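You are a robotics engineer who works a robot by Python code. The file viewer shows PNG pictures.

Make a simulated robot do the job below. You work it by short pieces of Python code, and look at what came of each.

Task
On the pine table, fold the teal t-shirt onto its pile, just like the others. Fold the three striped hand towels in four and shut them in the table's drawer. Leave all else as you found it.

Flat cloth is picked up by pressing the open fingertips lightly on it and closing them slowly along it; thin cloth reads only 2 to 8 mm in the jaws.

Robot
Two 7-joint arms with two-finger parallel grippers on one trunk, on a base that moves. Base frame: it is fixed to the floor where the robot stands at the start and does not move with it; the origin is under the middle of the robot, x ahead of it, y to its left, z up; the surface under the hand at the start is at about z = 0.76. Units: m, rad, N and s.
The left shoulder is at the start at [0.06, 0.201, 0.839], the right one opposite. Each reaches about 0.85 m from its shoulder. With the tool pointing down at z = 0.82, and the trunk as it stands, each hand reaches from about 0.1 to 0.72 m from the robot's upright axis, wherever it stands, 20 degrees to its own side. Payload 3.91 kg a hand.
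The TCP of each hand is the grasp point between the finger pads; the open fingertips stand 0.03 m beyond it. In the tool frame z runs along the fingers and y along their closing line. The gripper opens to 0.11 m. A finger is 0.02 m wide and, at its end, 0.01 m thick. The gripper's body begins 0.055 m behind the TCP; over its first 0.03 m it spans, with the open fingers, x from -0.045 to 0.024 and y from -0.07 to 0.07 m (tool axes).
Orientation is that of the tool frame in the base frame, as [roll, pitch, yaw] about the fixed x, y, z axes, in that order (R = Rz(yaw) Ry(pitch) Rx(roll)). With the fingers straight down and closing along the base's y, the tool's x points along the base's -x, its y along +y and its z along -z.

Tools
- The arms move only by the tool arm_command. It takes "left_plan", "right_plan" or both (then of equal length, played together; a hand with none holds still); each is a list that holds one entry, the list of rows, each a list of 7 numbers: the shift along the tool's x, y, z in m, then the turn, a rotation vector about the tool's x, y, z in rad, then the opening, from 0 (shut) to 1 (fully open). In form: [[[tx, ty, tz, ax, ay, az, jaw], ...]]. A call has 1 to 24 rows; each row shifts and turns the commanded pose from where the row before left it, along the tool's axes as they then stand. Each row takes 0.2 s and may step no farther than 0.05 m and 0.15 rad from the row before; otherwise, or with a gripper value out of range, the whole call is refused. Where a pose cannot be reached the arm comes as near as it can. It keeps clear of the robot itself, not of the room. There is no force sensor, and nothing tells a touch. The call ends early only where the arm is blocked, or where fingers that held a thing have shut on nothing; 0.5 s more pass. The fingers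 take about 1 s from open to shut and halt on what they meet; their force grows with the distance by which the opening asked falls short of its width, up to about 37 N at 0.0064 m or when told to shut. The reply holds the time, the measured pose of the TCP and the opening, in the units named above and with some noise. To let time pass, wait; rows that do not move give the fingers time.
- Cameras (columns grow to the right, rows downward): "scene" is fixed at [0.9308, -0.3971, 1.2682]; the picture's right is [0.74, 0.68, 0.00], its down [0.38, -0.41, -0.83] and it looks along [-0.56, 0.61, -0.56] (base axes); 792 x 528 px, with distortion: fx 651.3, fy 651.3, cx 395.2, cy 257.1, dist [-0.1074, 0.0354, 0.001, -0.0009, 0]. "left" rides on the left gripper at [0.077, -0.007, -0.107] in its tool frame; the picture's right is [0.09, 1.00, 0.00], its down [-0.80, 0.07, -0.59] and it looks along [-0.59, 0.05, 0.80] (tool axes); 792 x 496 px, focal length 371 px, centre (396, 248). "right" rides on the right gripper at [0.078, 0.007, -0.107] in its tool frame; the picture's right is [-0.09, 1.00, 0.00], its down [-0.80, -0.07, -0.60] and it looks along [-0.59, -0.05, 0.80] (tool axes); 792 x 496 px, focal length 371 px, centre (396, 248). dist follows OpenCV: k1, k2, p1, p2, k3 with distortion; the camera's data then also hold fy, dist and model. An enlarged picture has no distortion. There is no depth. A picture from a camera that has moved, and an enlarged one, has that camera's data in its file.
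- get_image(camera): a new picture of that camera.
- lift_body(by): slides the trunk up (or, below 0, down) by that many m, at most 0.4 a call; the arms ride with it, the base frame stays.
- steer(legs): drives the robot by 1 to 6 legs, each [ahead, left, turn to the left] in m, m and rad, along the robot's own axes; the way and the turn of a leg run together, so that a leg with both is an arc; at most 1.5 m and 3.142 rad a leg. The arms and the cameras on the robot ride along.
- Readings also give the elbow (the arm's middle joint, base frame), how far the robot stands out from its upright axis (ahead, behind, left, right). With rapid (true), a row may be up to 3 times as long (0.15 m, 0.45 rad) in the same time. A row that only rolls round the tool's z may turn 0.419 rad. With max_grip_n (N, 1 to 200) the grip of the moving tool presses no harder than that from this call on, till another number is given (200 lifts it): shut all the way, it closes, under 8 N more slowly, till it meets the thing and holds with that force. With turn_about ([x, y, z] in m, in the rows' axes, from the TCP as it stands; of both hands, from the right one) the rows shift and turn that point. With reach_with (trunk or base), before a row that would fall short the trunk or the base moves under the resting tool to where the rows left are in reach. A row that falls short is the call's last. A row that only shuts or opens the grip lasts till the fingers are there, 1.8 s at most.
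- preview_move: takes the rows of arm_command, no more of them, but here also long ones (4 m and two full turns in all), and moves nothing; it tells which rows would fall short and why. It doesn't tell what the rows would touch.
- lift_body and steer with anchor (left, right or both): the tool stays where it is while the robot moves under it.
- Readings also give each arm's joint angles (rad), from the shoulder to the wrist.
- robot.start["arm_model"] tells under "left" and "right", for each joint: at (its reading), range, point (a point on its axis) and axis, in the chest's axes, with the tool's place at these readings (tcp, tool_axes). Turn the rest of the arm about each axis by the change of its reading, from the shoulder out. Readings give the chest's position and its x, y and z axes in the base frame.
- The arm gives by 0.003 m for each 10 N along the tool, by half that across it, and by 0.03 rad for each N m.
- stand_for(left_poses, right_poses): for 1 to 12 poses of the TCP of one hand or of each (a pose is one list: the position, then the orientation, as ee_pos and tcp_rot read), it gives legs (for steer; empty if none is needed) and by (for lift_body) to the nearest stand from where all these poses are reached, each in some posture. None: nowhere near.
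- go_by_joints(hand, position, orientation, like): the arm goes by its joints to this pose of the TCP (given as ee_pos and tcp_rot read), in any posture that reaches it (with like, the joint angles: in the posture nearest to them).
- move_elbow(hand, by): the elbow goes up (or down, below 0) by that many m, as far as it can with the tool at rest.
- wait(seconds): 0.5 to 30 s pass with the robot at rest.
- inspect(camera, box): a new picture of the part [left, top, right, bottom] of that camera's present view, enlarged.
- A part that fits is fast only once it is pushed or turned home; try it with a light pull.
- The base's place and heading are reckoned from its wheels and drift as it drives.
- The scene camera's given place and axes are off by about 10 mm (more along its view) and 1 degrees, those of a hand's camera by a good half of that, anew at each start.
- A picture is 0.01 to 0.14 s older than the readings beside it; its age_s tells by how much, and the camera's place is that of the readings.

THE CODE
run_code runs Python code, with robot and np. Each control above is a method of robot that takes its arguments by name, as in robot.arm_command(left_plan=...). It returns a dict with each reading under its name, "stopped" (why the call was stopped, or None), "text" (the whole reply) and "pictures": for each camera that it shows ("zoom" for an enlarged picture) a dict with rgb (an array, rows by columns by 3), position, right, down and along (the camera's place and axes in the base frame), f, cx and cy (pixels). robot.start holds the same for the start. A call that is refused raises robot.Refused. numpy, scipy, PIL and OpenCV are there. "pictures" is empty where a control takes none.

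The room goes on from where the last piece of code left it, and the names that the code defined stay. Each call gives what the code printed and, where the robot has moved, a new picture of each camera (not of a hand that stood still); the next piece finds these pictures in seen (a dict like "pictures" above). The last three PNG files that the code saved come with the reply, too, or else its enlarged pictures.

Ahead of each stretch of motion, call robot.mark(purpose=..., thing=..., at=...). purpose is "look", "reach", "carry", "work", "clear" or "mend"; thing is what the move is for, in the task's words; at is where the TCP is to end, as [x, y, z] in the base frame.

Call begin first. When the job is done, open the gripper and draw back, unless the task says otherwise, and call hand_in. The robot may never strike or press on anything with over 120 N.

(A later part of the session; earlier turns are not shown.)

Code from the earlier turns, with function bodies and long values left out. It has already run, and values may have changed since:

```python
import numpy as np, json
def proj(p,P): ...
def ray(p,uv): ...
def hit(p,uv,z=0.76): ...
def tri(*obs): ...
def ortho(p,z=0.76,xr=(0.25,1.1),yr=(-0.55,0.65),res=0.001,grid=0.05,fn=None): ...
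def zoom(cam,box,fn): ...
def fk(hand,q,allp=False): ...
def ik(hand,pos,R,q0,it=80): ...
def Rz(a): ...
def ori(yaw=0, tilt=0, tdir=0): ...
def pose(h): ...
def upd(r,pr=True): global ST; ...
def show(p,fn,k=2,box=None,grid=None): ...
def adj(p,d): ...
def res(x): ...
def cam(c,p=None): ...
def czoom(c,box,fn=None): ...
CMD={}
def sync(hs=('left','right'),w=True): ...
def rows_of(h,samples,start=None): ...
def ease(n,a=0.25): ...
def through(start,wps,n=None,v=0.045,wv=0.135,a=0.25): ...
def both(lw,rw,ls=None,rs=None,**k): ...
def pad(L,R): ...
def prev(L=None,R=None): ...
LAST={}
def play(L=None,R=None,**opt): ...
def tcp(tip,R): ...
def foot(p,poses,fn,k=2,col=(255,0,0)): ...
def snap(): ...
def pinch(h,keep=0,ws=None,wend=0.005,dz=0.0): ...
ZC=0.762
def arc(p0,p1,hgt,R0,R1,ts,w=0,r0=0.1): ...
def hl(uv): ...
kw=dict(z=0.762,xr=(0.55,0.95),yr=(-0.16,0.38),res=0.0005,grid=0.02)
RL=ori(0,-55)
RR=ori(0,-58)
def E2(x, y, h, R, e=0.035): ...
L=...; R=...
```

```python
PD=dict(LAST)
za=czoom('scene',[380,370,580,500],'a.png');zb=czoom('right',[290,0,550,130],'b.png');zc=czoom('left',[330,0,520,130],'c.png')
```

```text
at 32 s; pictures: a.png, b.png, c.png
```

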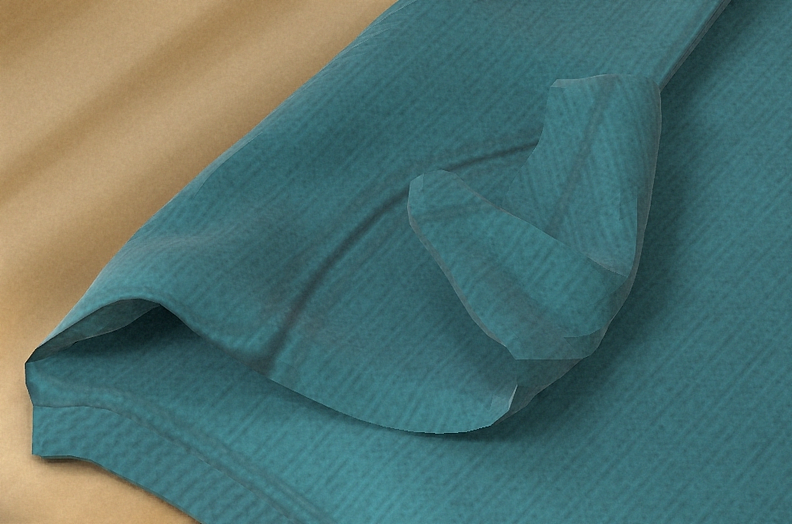

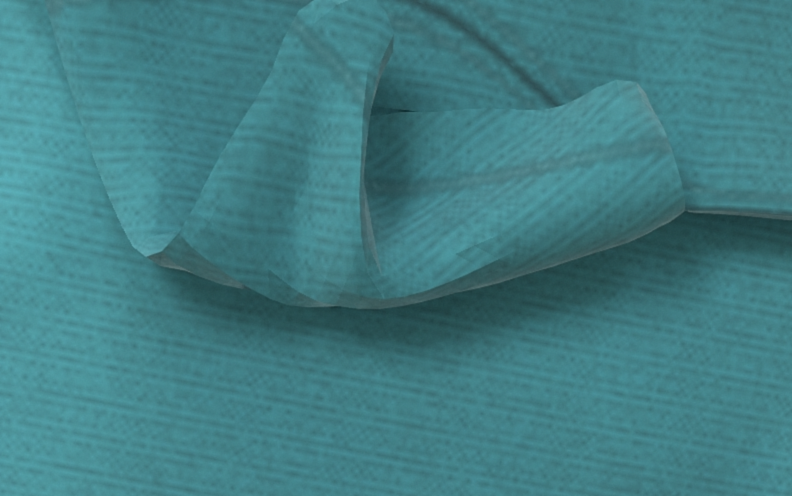

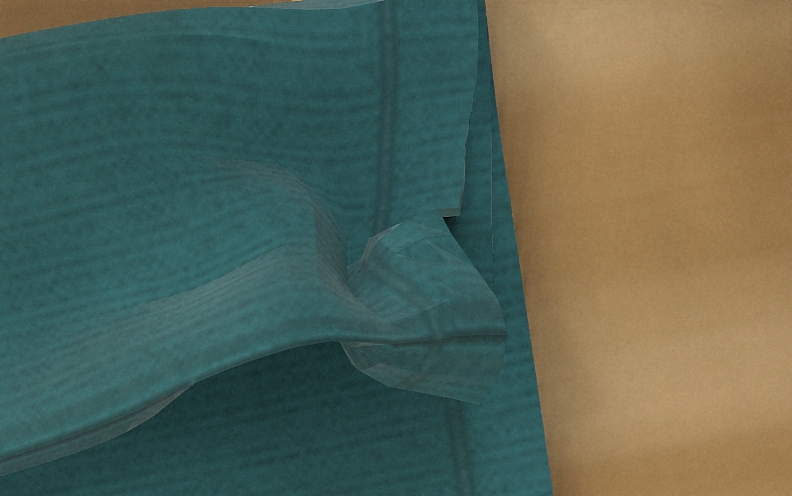

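```python
zd=czoom('left',[0,100,190,260],'a.png');ze=czoom('scene',[540,240,690,340],'b.png')
print('lower corner',tri((za,(553,82)),(zb,(625,81))))
print('armpit',tri((za,(660,88)),(zb,(686,209))))
print('bend',tri((za,(508,415)),(zb,(147,255))))
print('tip',tri((za,(430,172)),(zb,(335,0))))
```

```text
lower corner (array([0.6881, 0.0509, 0.7799]), [0.0021, 0.0021])
armpit (array([0.7092, 0.0699, 0.7779]), [0.0024, 0.0024])
bend (array([ 0.7373, -0.0407,  0.7713]), [0.0028, 0.0028])
tip (array([ 0.6912, -0.0102,  0.7955]), [0.002, 0.002])
at 32 s; pictures: a.png, b.png
```

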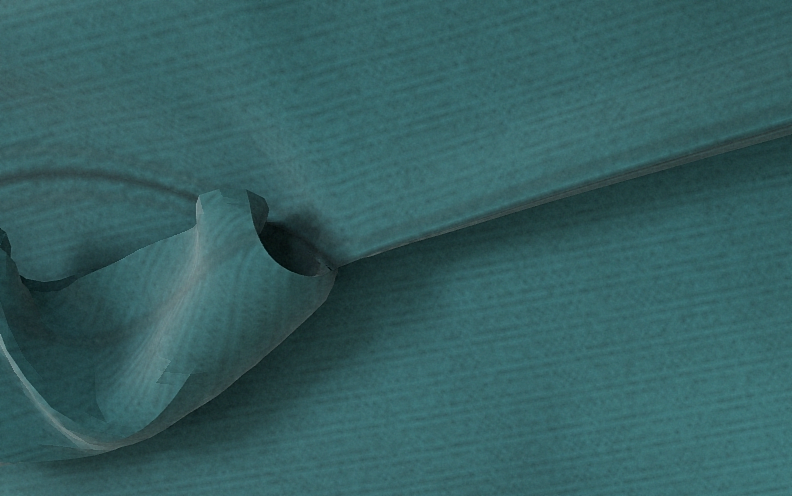

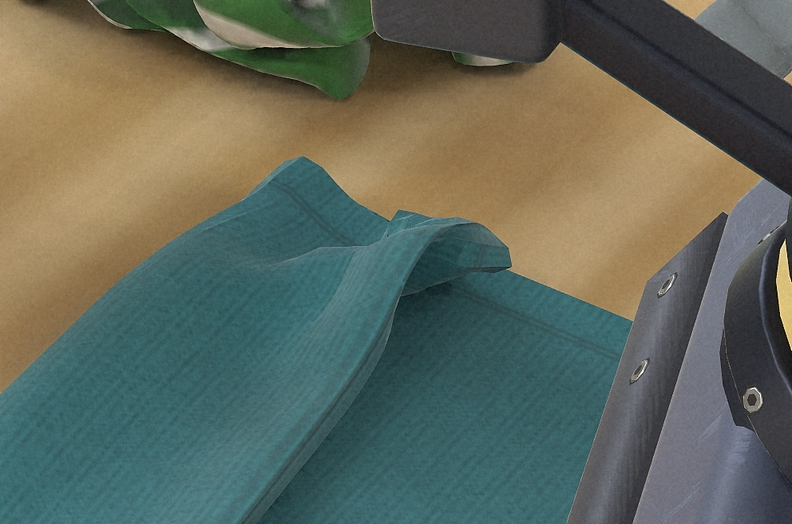

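```python
Rb=ori(15,0)
R1=through(CMD['right'],[([0.69,0.0,0.865],ori(15,-8),0.035),(tcp([0.660,0.003,0.790],Rb),Rb,0.035),(tcp([0.668,0.005,0.777],Rb),Rb,0.035)])
R2=through(R1[-1],[(tcp([0.72,0.012,0.776],Rb),Rb,0.035),(tcp([0.785,0.018,0.774],Rb),Rb,0.035),(tcp([0.82,0.018,0.79],Rb),Rb,0.035)],v=0.025,a=0.1)
Y90=ori(90)
R3=through(R2[-1],[([0.87,0.01,0.865],ori(45),0.034),([0.935,0.0,0.85],Y90,0.034)],wv=0.2 if 0 else 0.14)
L1=through(CMD['left'],[([0.82,0.29,0.89],ori(40,-8),0.034),([0.853,0.305,0.84],Y90,0.034)],n=len(R1+R2))
prev(L1,R1+R2)
robot.mark(purpose='mend',thing='teal t-shirt, smooth the near sleeve',at=R2[-1][0].tolist())
play(L1,R1+R2);snap()
ortho(LAST['scene'],fn='a.png',**kw);
```

```text
every row is in reach
Traceback (most recent call last):
  File "code28", line 10, in <module>
    play(L1,R1+R2);snap()
    ~~~~^^^^^^^^^^
  File "code11", line 52, in play
    r=upd(robot.arm_command(**kw))
          ~~~~~~~~~~~~~~~~~^^^^^^
Refused: row 3 steps farther than a row can; nothing moved
at 32 s; pictures: scene
```

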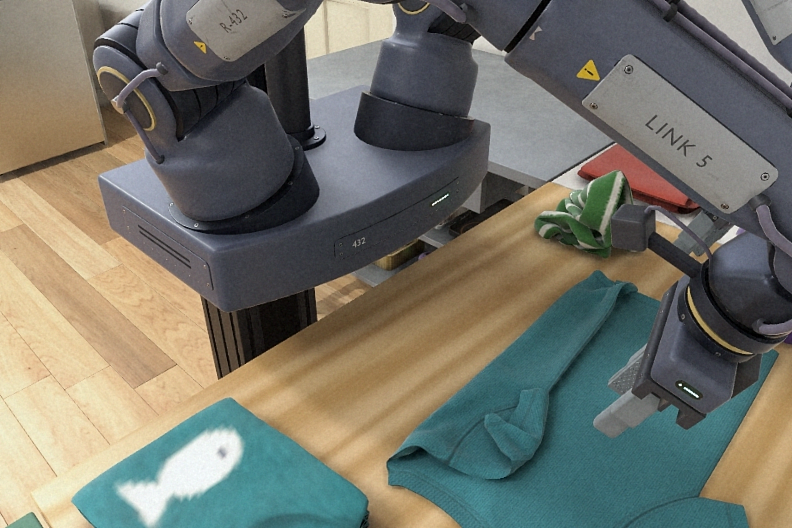

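```python
RA=R1+R2+R3
L1=through(CMD['left'],[([0.82,0.29,0.89],ori(40,-8),0.034),([0.853,0.305,0.84],Y90,0.034)],n=len(RA))
print(len(R1),len(R2),len(R3))
prev(L1,RA)
play(L1,RA,cuts=[len(R1+R2)]);snap()
ortho(LAST['scene'],fn='a.png',**kw);
```

```text
5 8 11
every row is in reach
t 35.0 stop None | L [0.8214, 0.2903, 0.8896] 0.0336 | R [0.8198, 0.018, 0.8197] 0.0346
   left err mm [-0.2 -0.2  0.3] rot [0.3 0.1 0.1]
   right err mm [-0.2  0.  -0.3] rot [-0.1 -0.  -0. ]
t 37.7 stop None | L [0.8525, 0.3046, 0.8403] 0.0336 | R [0.935, 0.0003, 0.8503] 0.0346
   left err mm [-0.5 -0.4  0.3] rot [ 0.2  0.1 -0.1]
   right err mm [-0.   0.3  0.3] rot [-0.1 -0.   0.1]
at 38 s; pictures: scene, right, left, a.png
```

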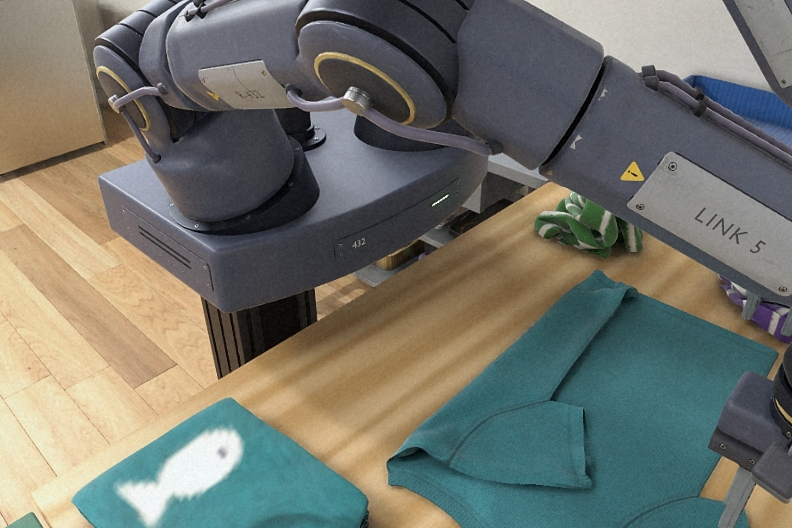

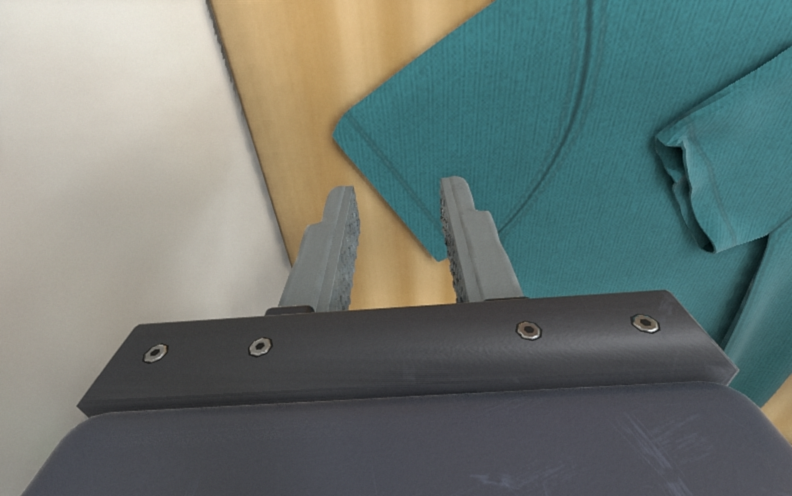

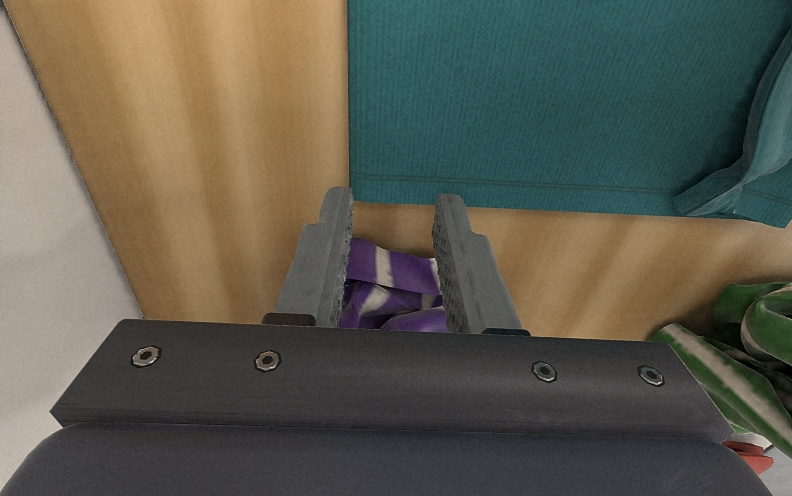

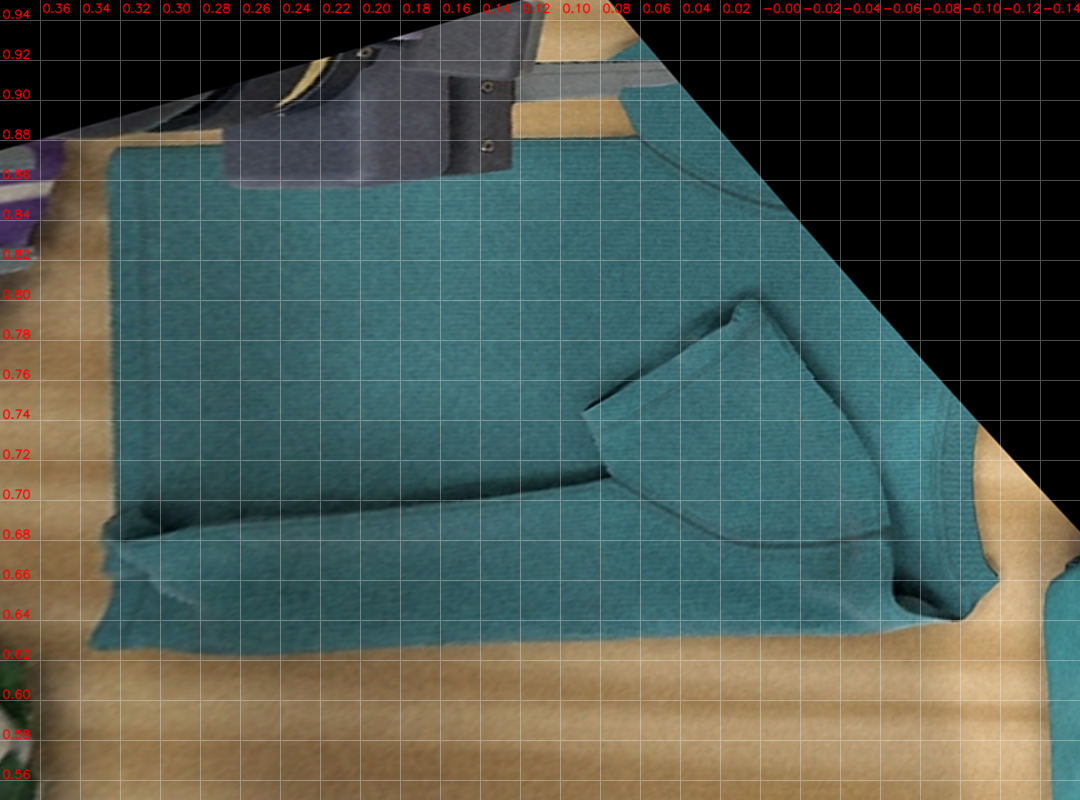

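```python
PE=dict(LAST)
ortho(LAST['right'],z=0.760,xr=(0.72,1.05),yr=(-0.12,0.16),res=0.0004,grid=0.02,fn='a.png')
ortho(LAST['left'],z=0.759,xr=(0.6,1.05),yr=(0.2,0.42),res=0.0004,grid=0.02,fn='b.png')
print(hit(LAST['right'],(333,135),0.76),hit(LAST['right'],(437,262),0.762),hit(LAST['left'],(352,201),0.759),hit(LAST['left'],(347,0),0.759))
print(tri((LAST['right'],(657,139)),(LAST['scene'],(590,486))))
```

```text
[ 0.9706 -0.0106  0.76  ] [0.9165 0.0802 0.762 ] [0.873  0.3309 0.759 ] [0.8763 0.2368 0.759 ]
(array([0.8011, 0.0027, 0.7668]), [0.0011, 0.0011])
at 38 s; pictures: a.png, b.png
```

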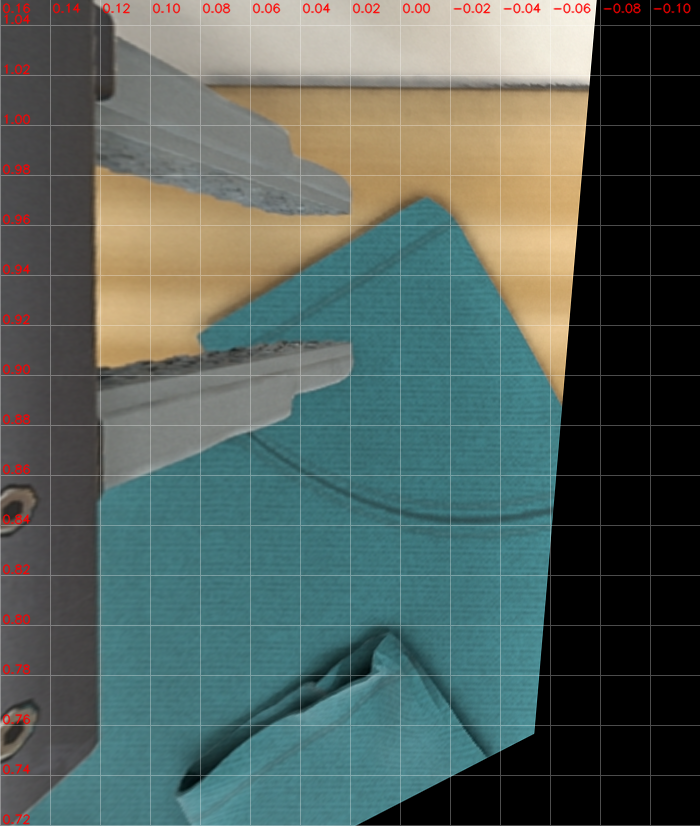

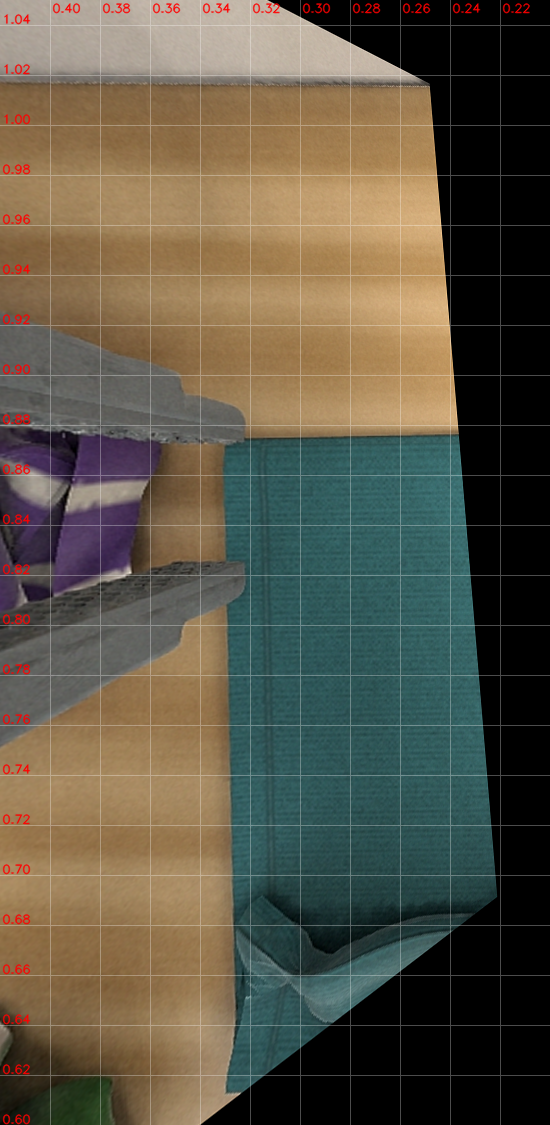

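```python
gL=np.array([0.854,0.312,0.7895]);gR=np.array([0.941,-0.008,0.7895])
robot.mark(purpose='reach',thing='teal t-shirt, far hem corner and sleeve',at=gR.tolist())
L,R=both([(gL+[0,0,0.012],Y90,0.030),(gL,Y90,0.030)],[(gR+[0,0,0.012],Y90,0.031),(gR,Y90,0.031)],v=0.02)
play(L,R);snap()
czoom('left',[270,110,530,290],'a.png');czoom('right',[270,90,570,290],'b.png');
```

```text
t 39.6 stop None | L [0.8535, 0.3119, 0.7924] 0.0295 | R [0.9414, -0.0077, 0.7923] 0.0314
   left err mm [-0.5 -0.1  2.9] rot [-0.2  0.1 -0.1]
   right err mm [0.4 0.3 2.8] rot [-0. -0. -0.]
at 40 s; pictures: scene, right, left, a.png, b.png
```

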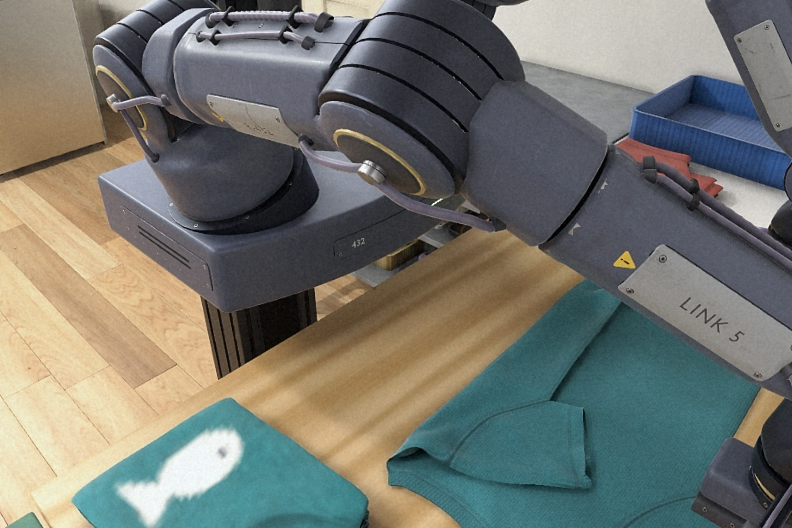

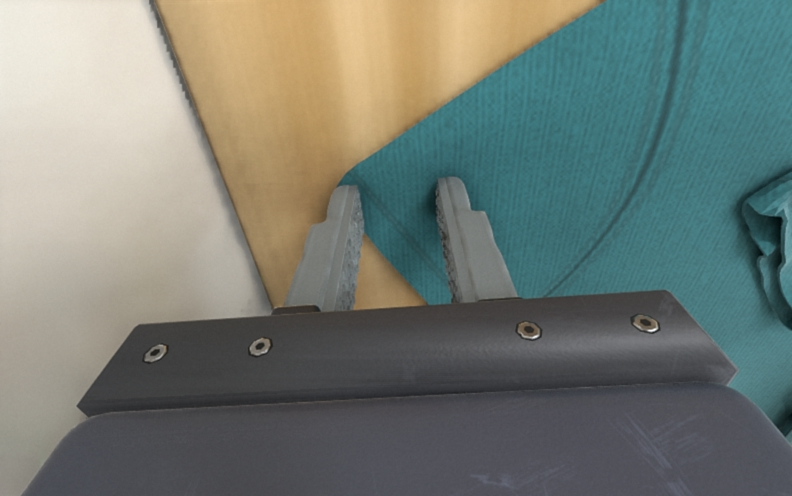

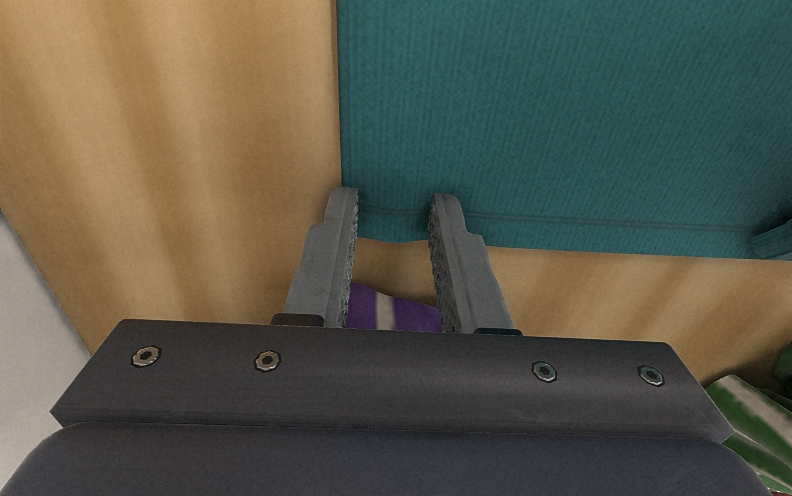

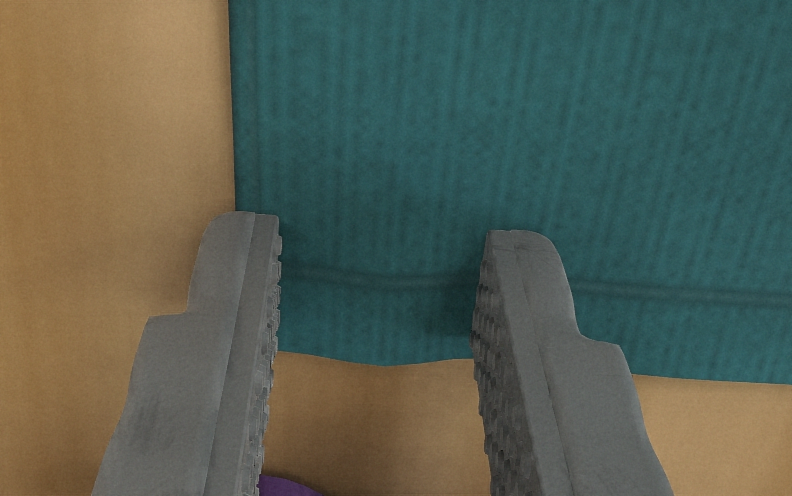

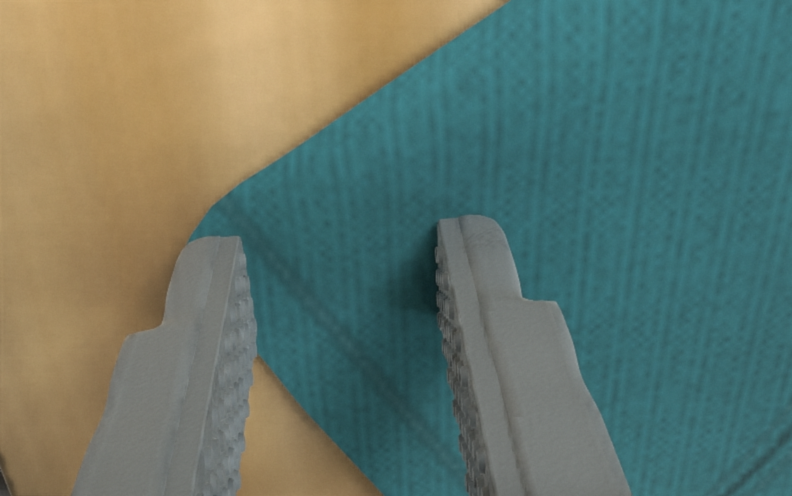

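```python
robot.mark(purpose='work',thing='teal t-shirt, pinch far side',at=[0.928,-0.008,0.792])
play(pinch('left',keep=1),pinch('right',keep=1));snap();
czoom('left',[270,110,530,290],'a.png');czoom('right',[270,90,570,290],'b.png');
```

```text
t 41.5 stop None | L [0.8424, 0.3116, 0.7925] 0.0041 | R [0.9289, -0.0082, 0.7923] 0.0
   left err mm [ 0.9 -0.4  3. ] rot [-0.  -0.2 -0.1]
   right err mm [ 0.9 -0.2  2.8] rot [ 0.1 -0.1  0.1]
at 41 s; pictures: scene, right, left, a.png, b.png
```

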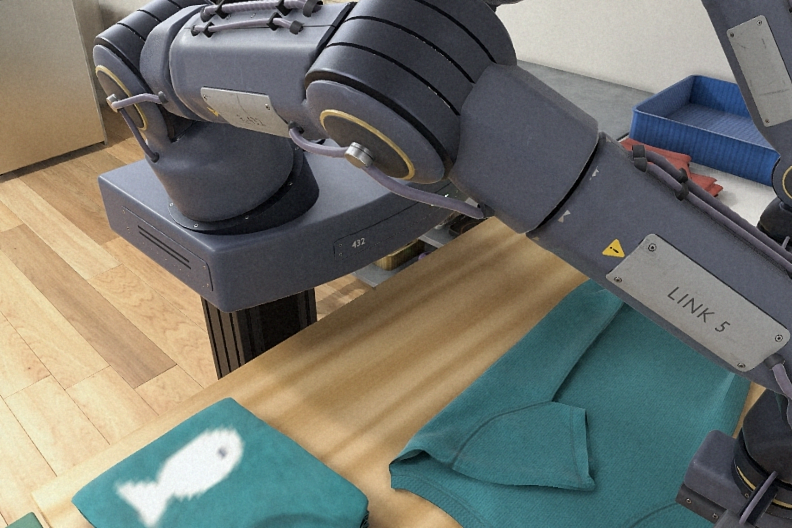

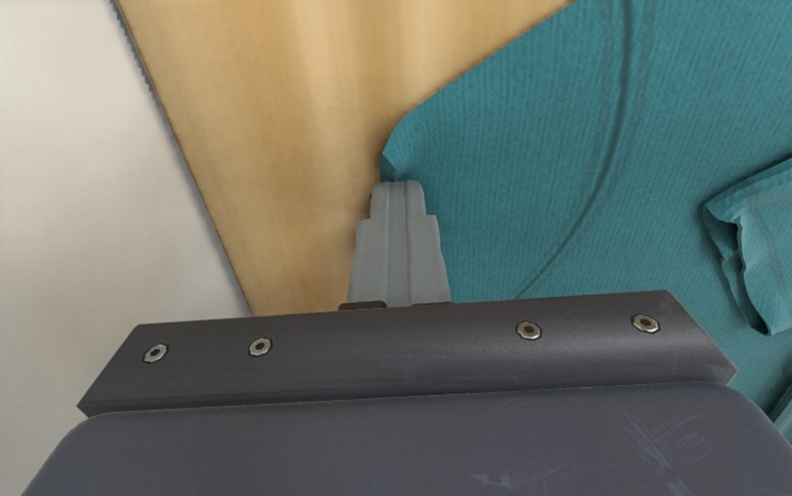

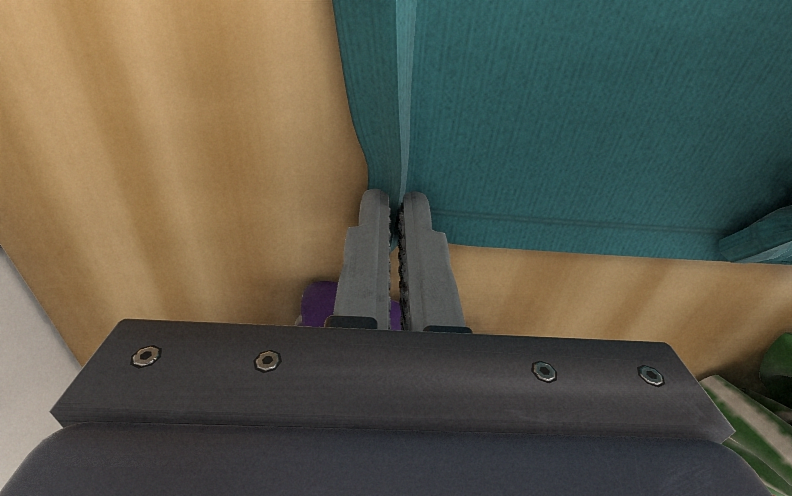

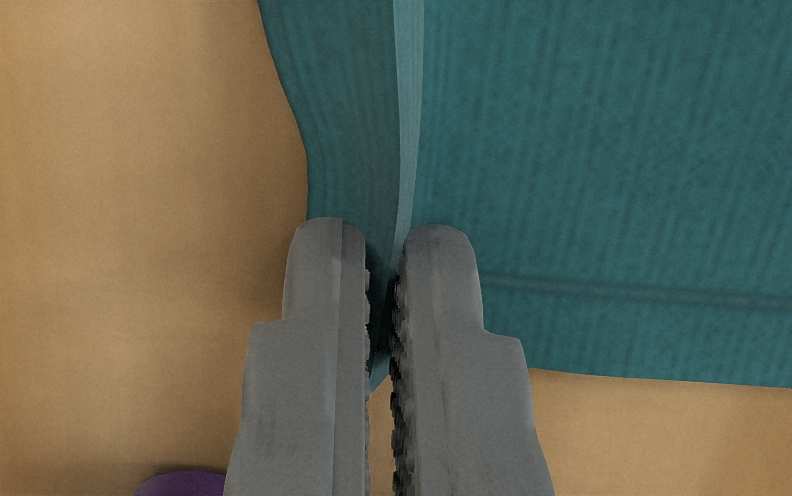

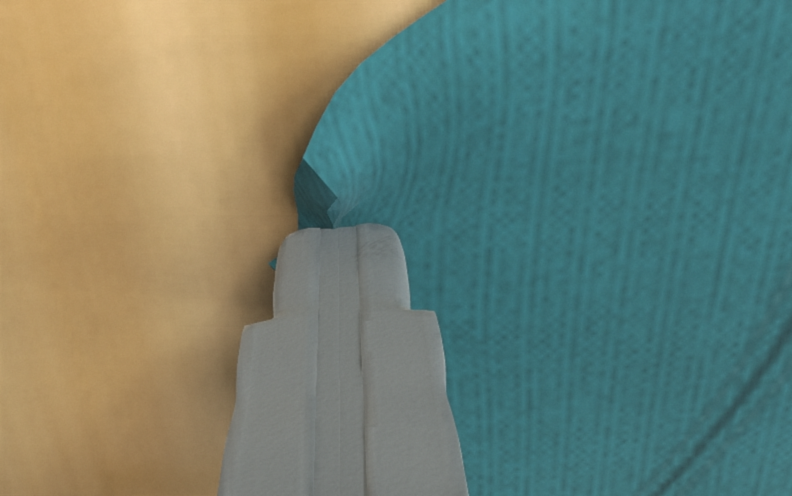

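```python
robot.mark(purpose='mend',thing='teal t-shirt, far sleeve',at=[0.925,-0.008,0.825])
p=CMD['right'][0]
R=[(p+[0,0,0.012],Y90,0.0),(p+[0,0,0.028],Y90,0.03),(p+[0,0,0.036],Y90,0.044)]
play(None,R);snap()
czoom('right',[270,90,570,290],'b.png');
ortho(LAST['right'],z=0.760,xr=(0.72,1.05),yr=(-0.12,0.16),res=0.0004,grid=0.02,fn='a.png');
```

```text
t 42.3 stop None | L [0.8424, 0.3116, 0.7925] 0.0041 | R [0.9276, -0.0082, 0.8255] 0.0438
   right err mm [-0.4 -0.2  0. ] rot [-0.  -0.2 -0. ]
at 42 s; pictures: scene, right, b.png, a.png
```

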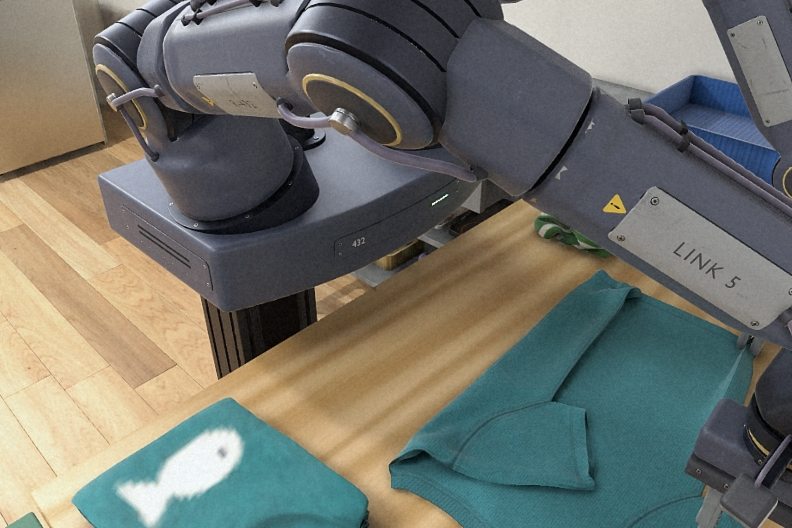

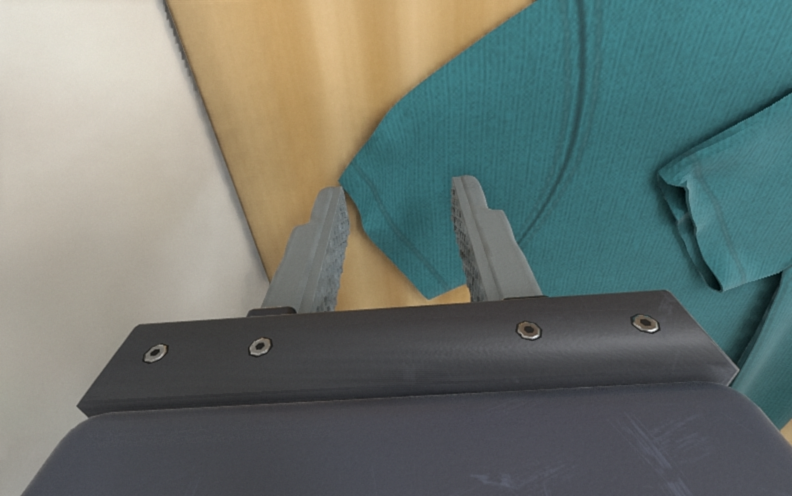

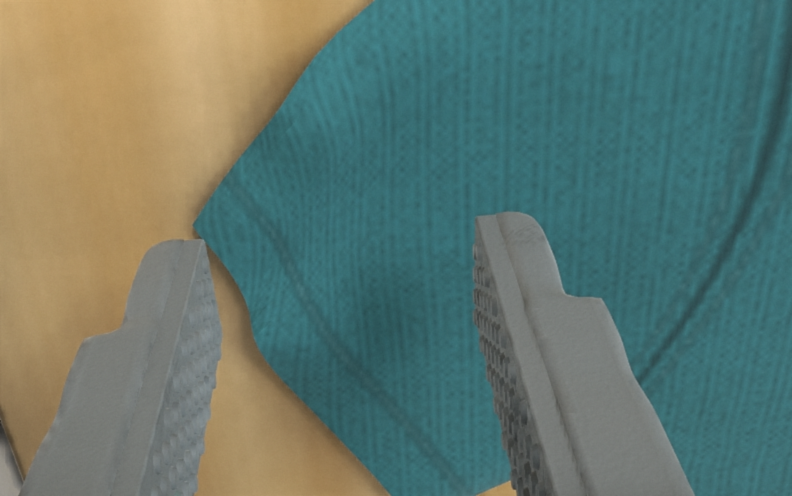

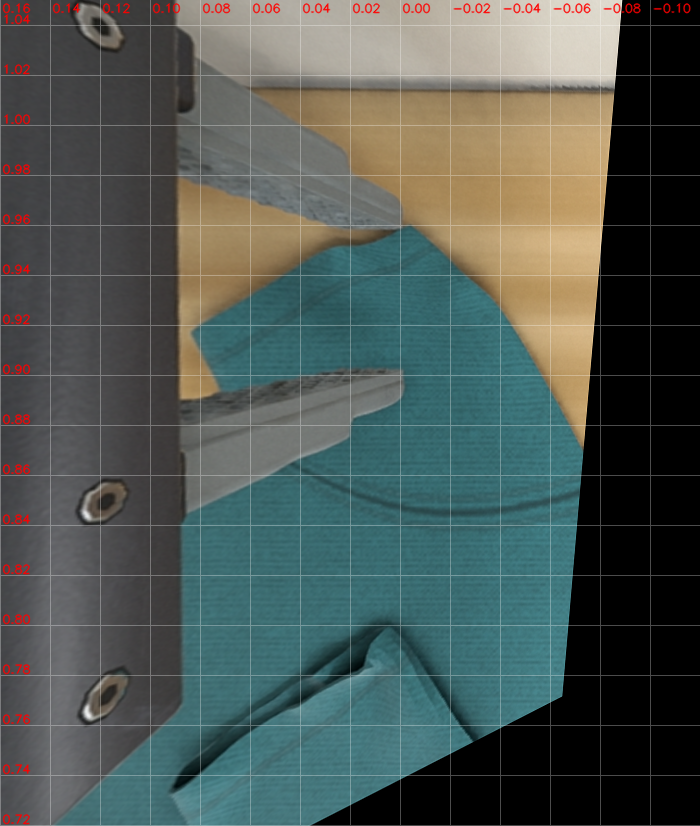

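```python
gR=np.array([0.926,-0.002,0.7898])
R=through(CMD['right'],[(gR+[0,0,0.01],Y90,0.044),(gR,Y90,0.044)],n=3)
CMD_bak=CMD['right'];CMD['right']=R[-1];Rp=pinch('right',keep=1);CMD['right']=CMD_bak
play(None,R+[R[-1]]+Rp);snap()
czoom('right',[270,90,570,290],'b.png');
```

```text
t 44.8 stop None | L [0.8422, 0.3116, 0.7925] 0.0041 | R [0.9079, -0.0012, 0.7923] 0.0043
   right err mm [1.4 0.8 2.5] rot [ 0.1 -0.6 -0.1]
at 45 s; pictures: scene, right, b.png
```

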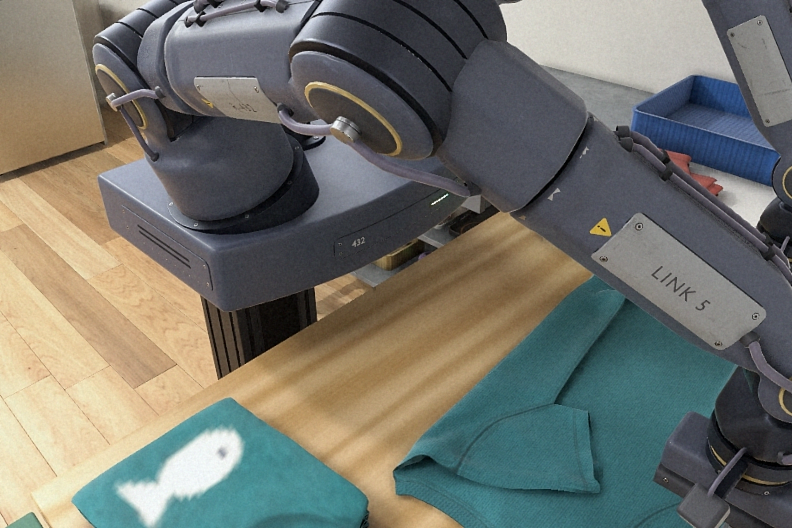

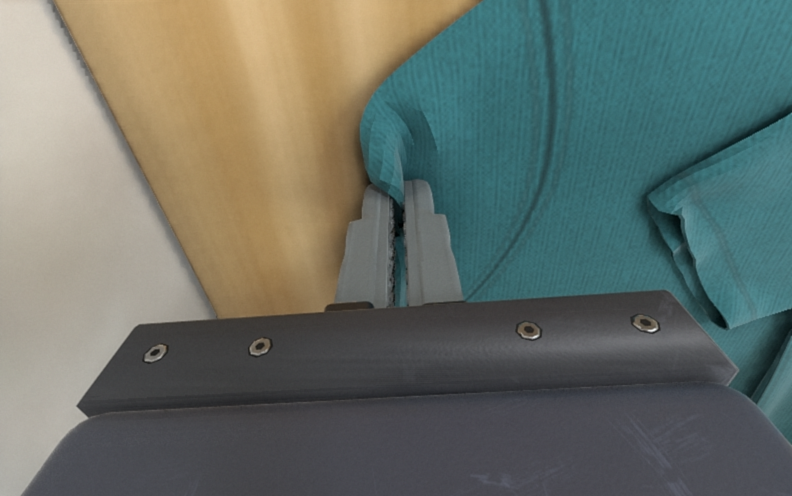

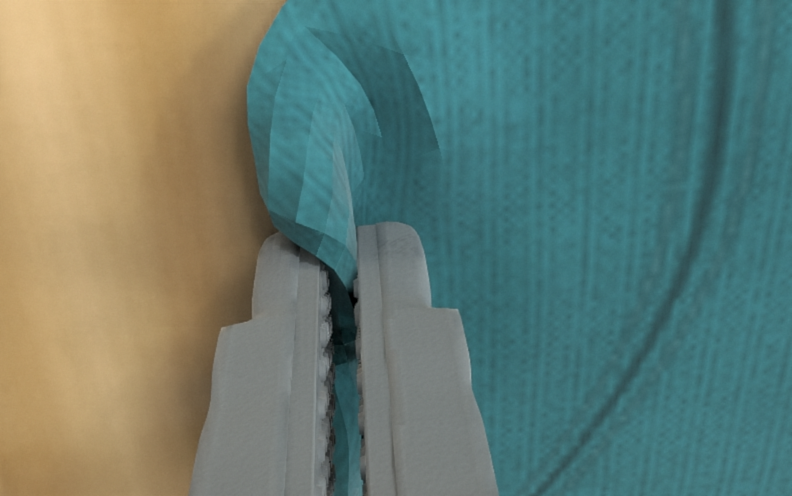

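```python
ortho(LAST['scene'],fn='a.png',**kw);
ortho(LAST['right'],z=0.760,xr=(0.72,1.05),yr=(-0.12,0.16),res=0.0004,grid=0.02,fn='b.png');
```

```text
at 45 s; pictures: a.png, b.png
```

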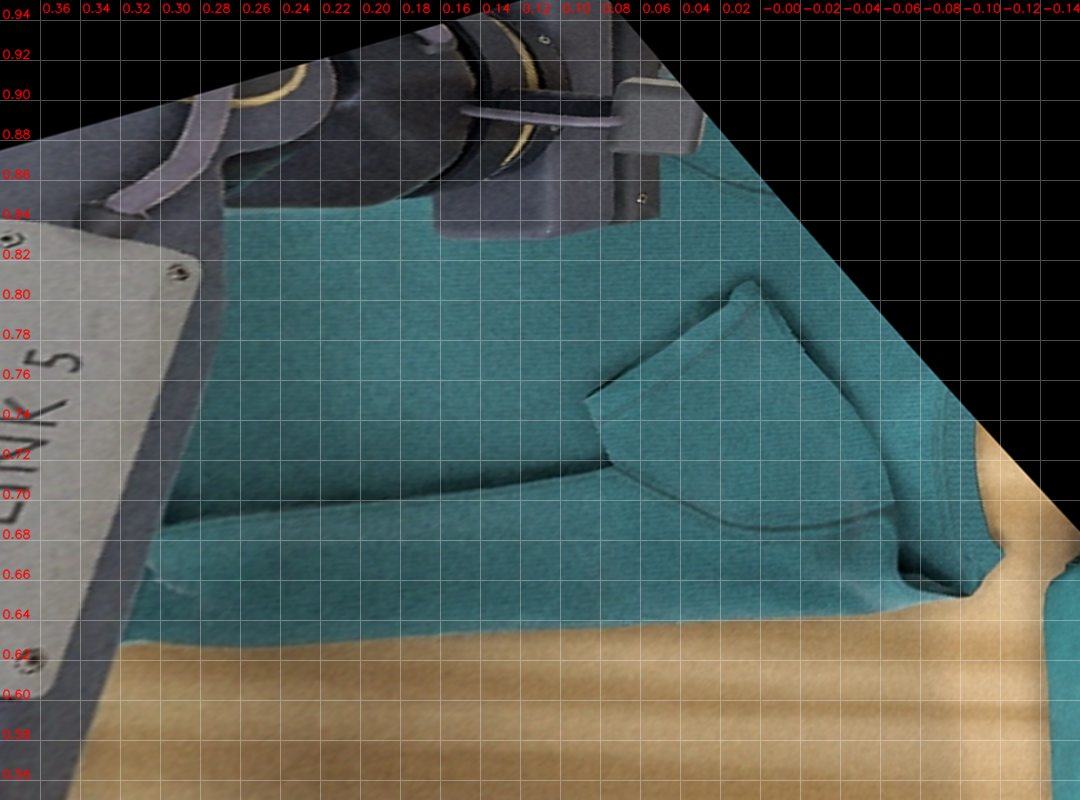

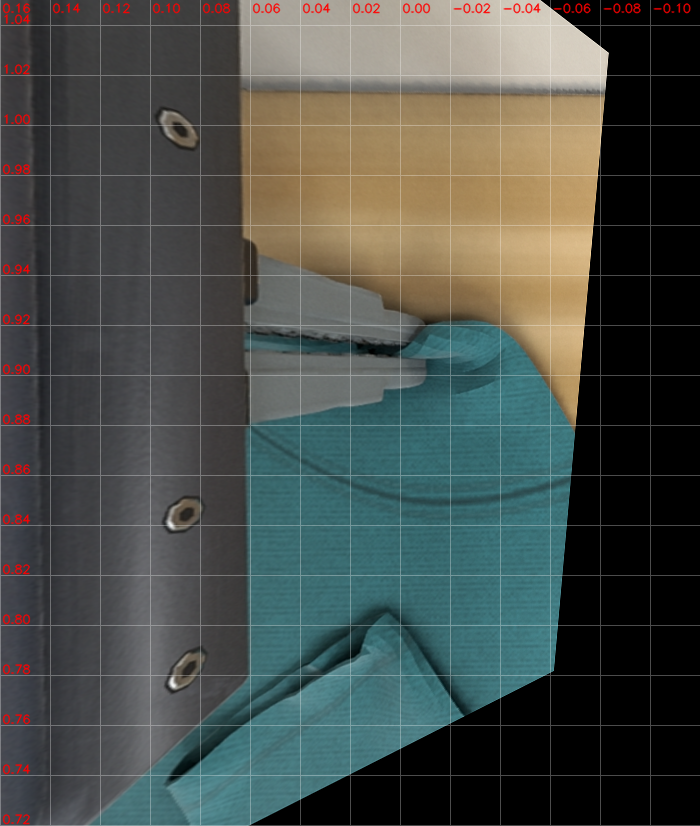

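```python
def T2(x,y,h,R,w=0): return (tcp([x,y,ZC+h],R),R,w)
def Yt(t):return ori(90,t,0)
L,R=both([T2(0.828,0.312,0.016,Yt(5)),T2(0.803,0.312,0.026,Yt(18)),T2(0.785,0.312,0.020,Yt(30)),T2(0.775,0.312,0.014,Yt(38))],
         [T2(0.878,-0.002,0.034,Yt(5)),T2(0.82,-0.002,0.052,Yt(16)),T2(0.775,-0.002,0.040,Yt(26)),T2(0.748,-0.002,0.024,Yt(32))],v=0.02)
prev(L,R)
robot.mark(purpose='work',thing='teal t-shirt, fold far side in',at=R[-1][0].tolist())
play(L,R);snap()
ortho(LAST['scene'],fn='a.png',**kw);ortho(LAST['left'],fn='b.png',**kw);ortho(LAST['right'],fn='c.png',**kw);
```

```text
every row is in reach
t 47.8 stop None | L [0.7559, 0.312, 0.8] 0.0035 | R [0.7313, -0.0013, 0.811] 0.0042
   left err mm [-0.6  0.   0.4] rot [-0.1  0.1 -0.1]
   right err mm [-0.8  0.7 -0.4] rot [ 0.2 -0.  -0.1]
at 48 s; pictures: scene, right, left, a.png, b.png, c.png
```

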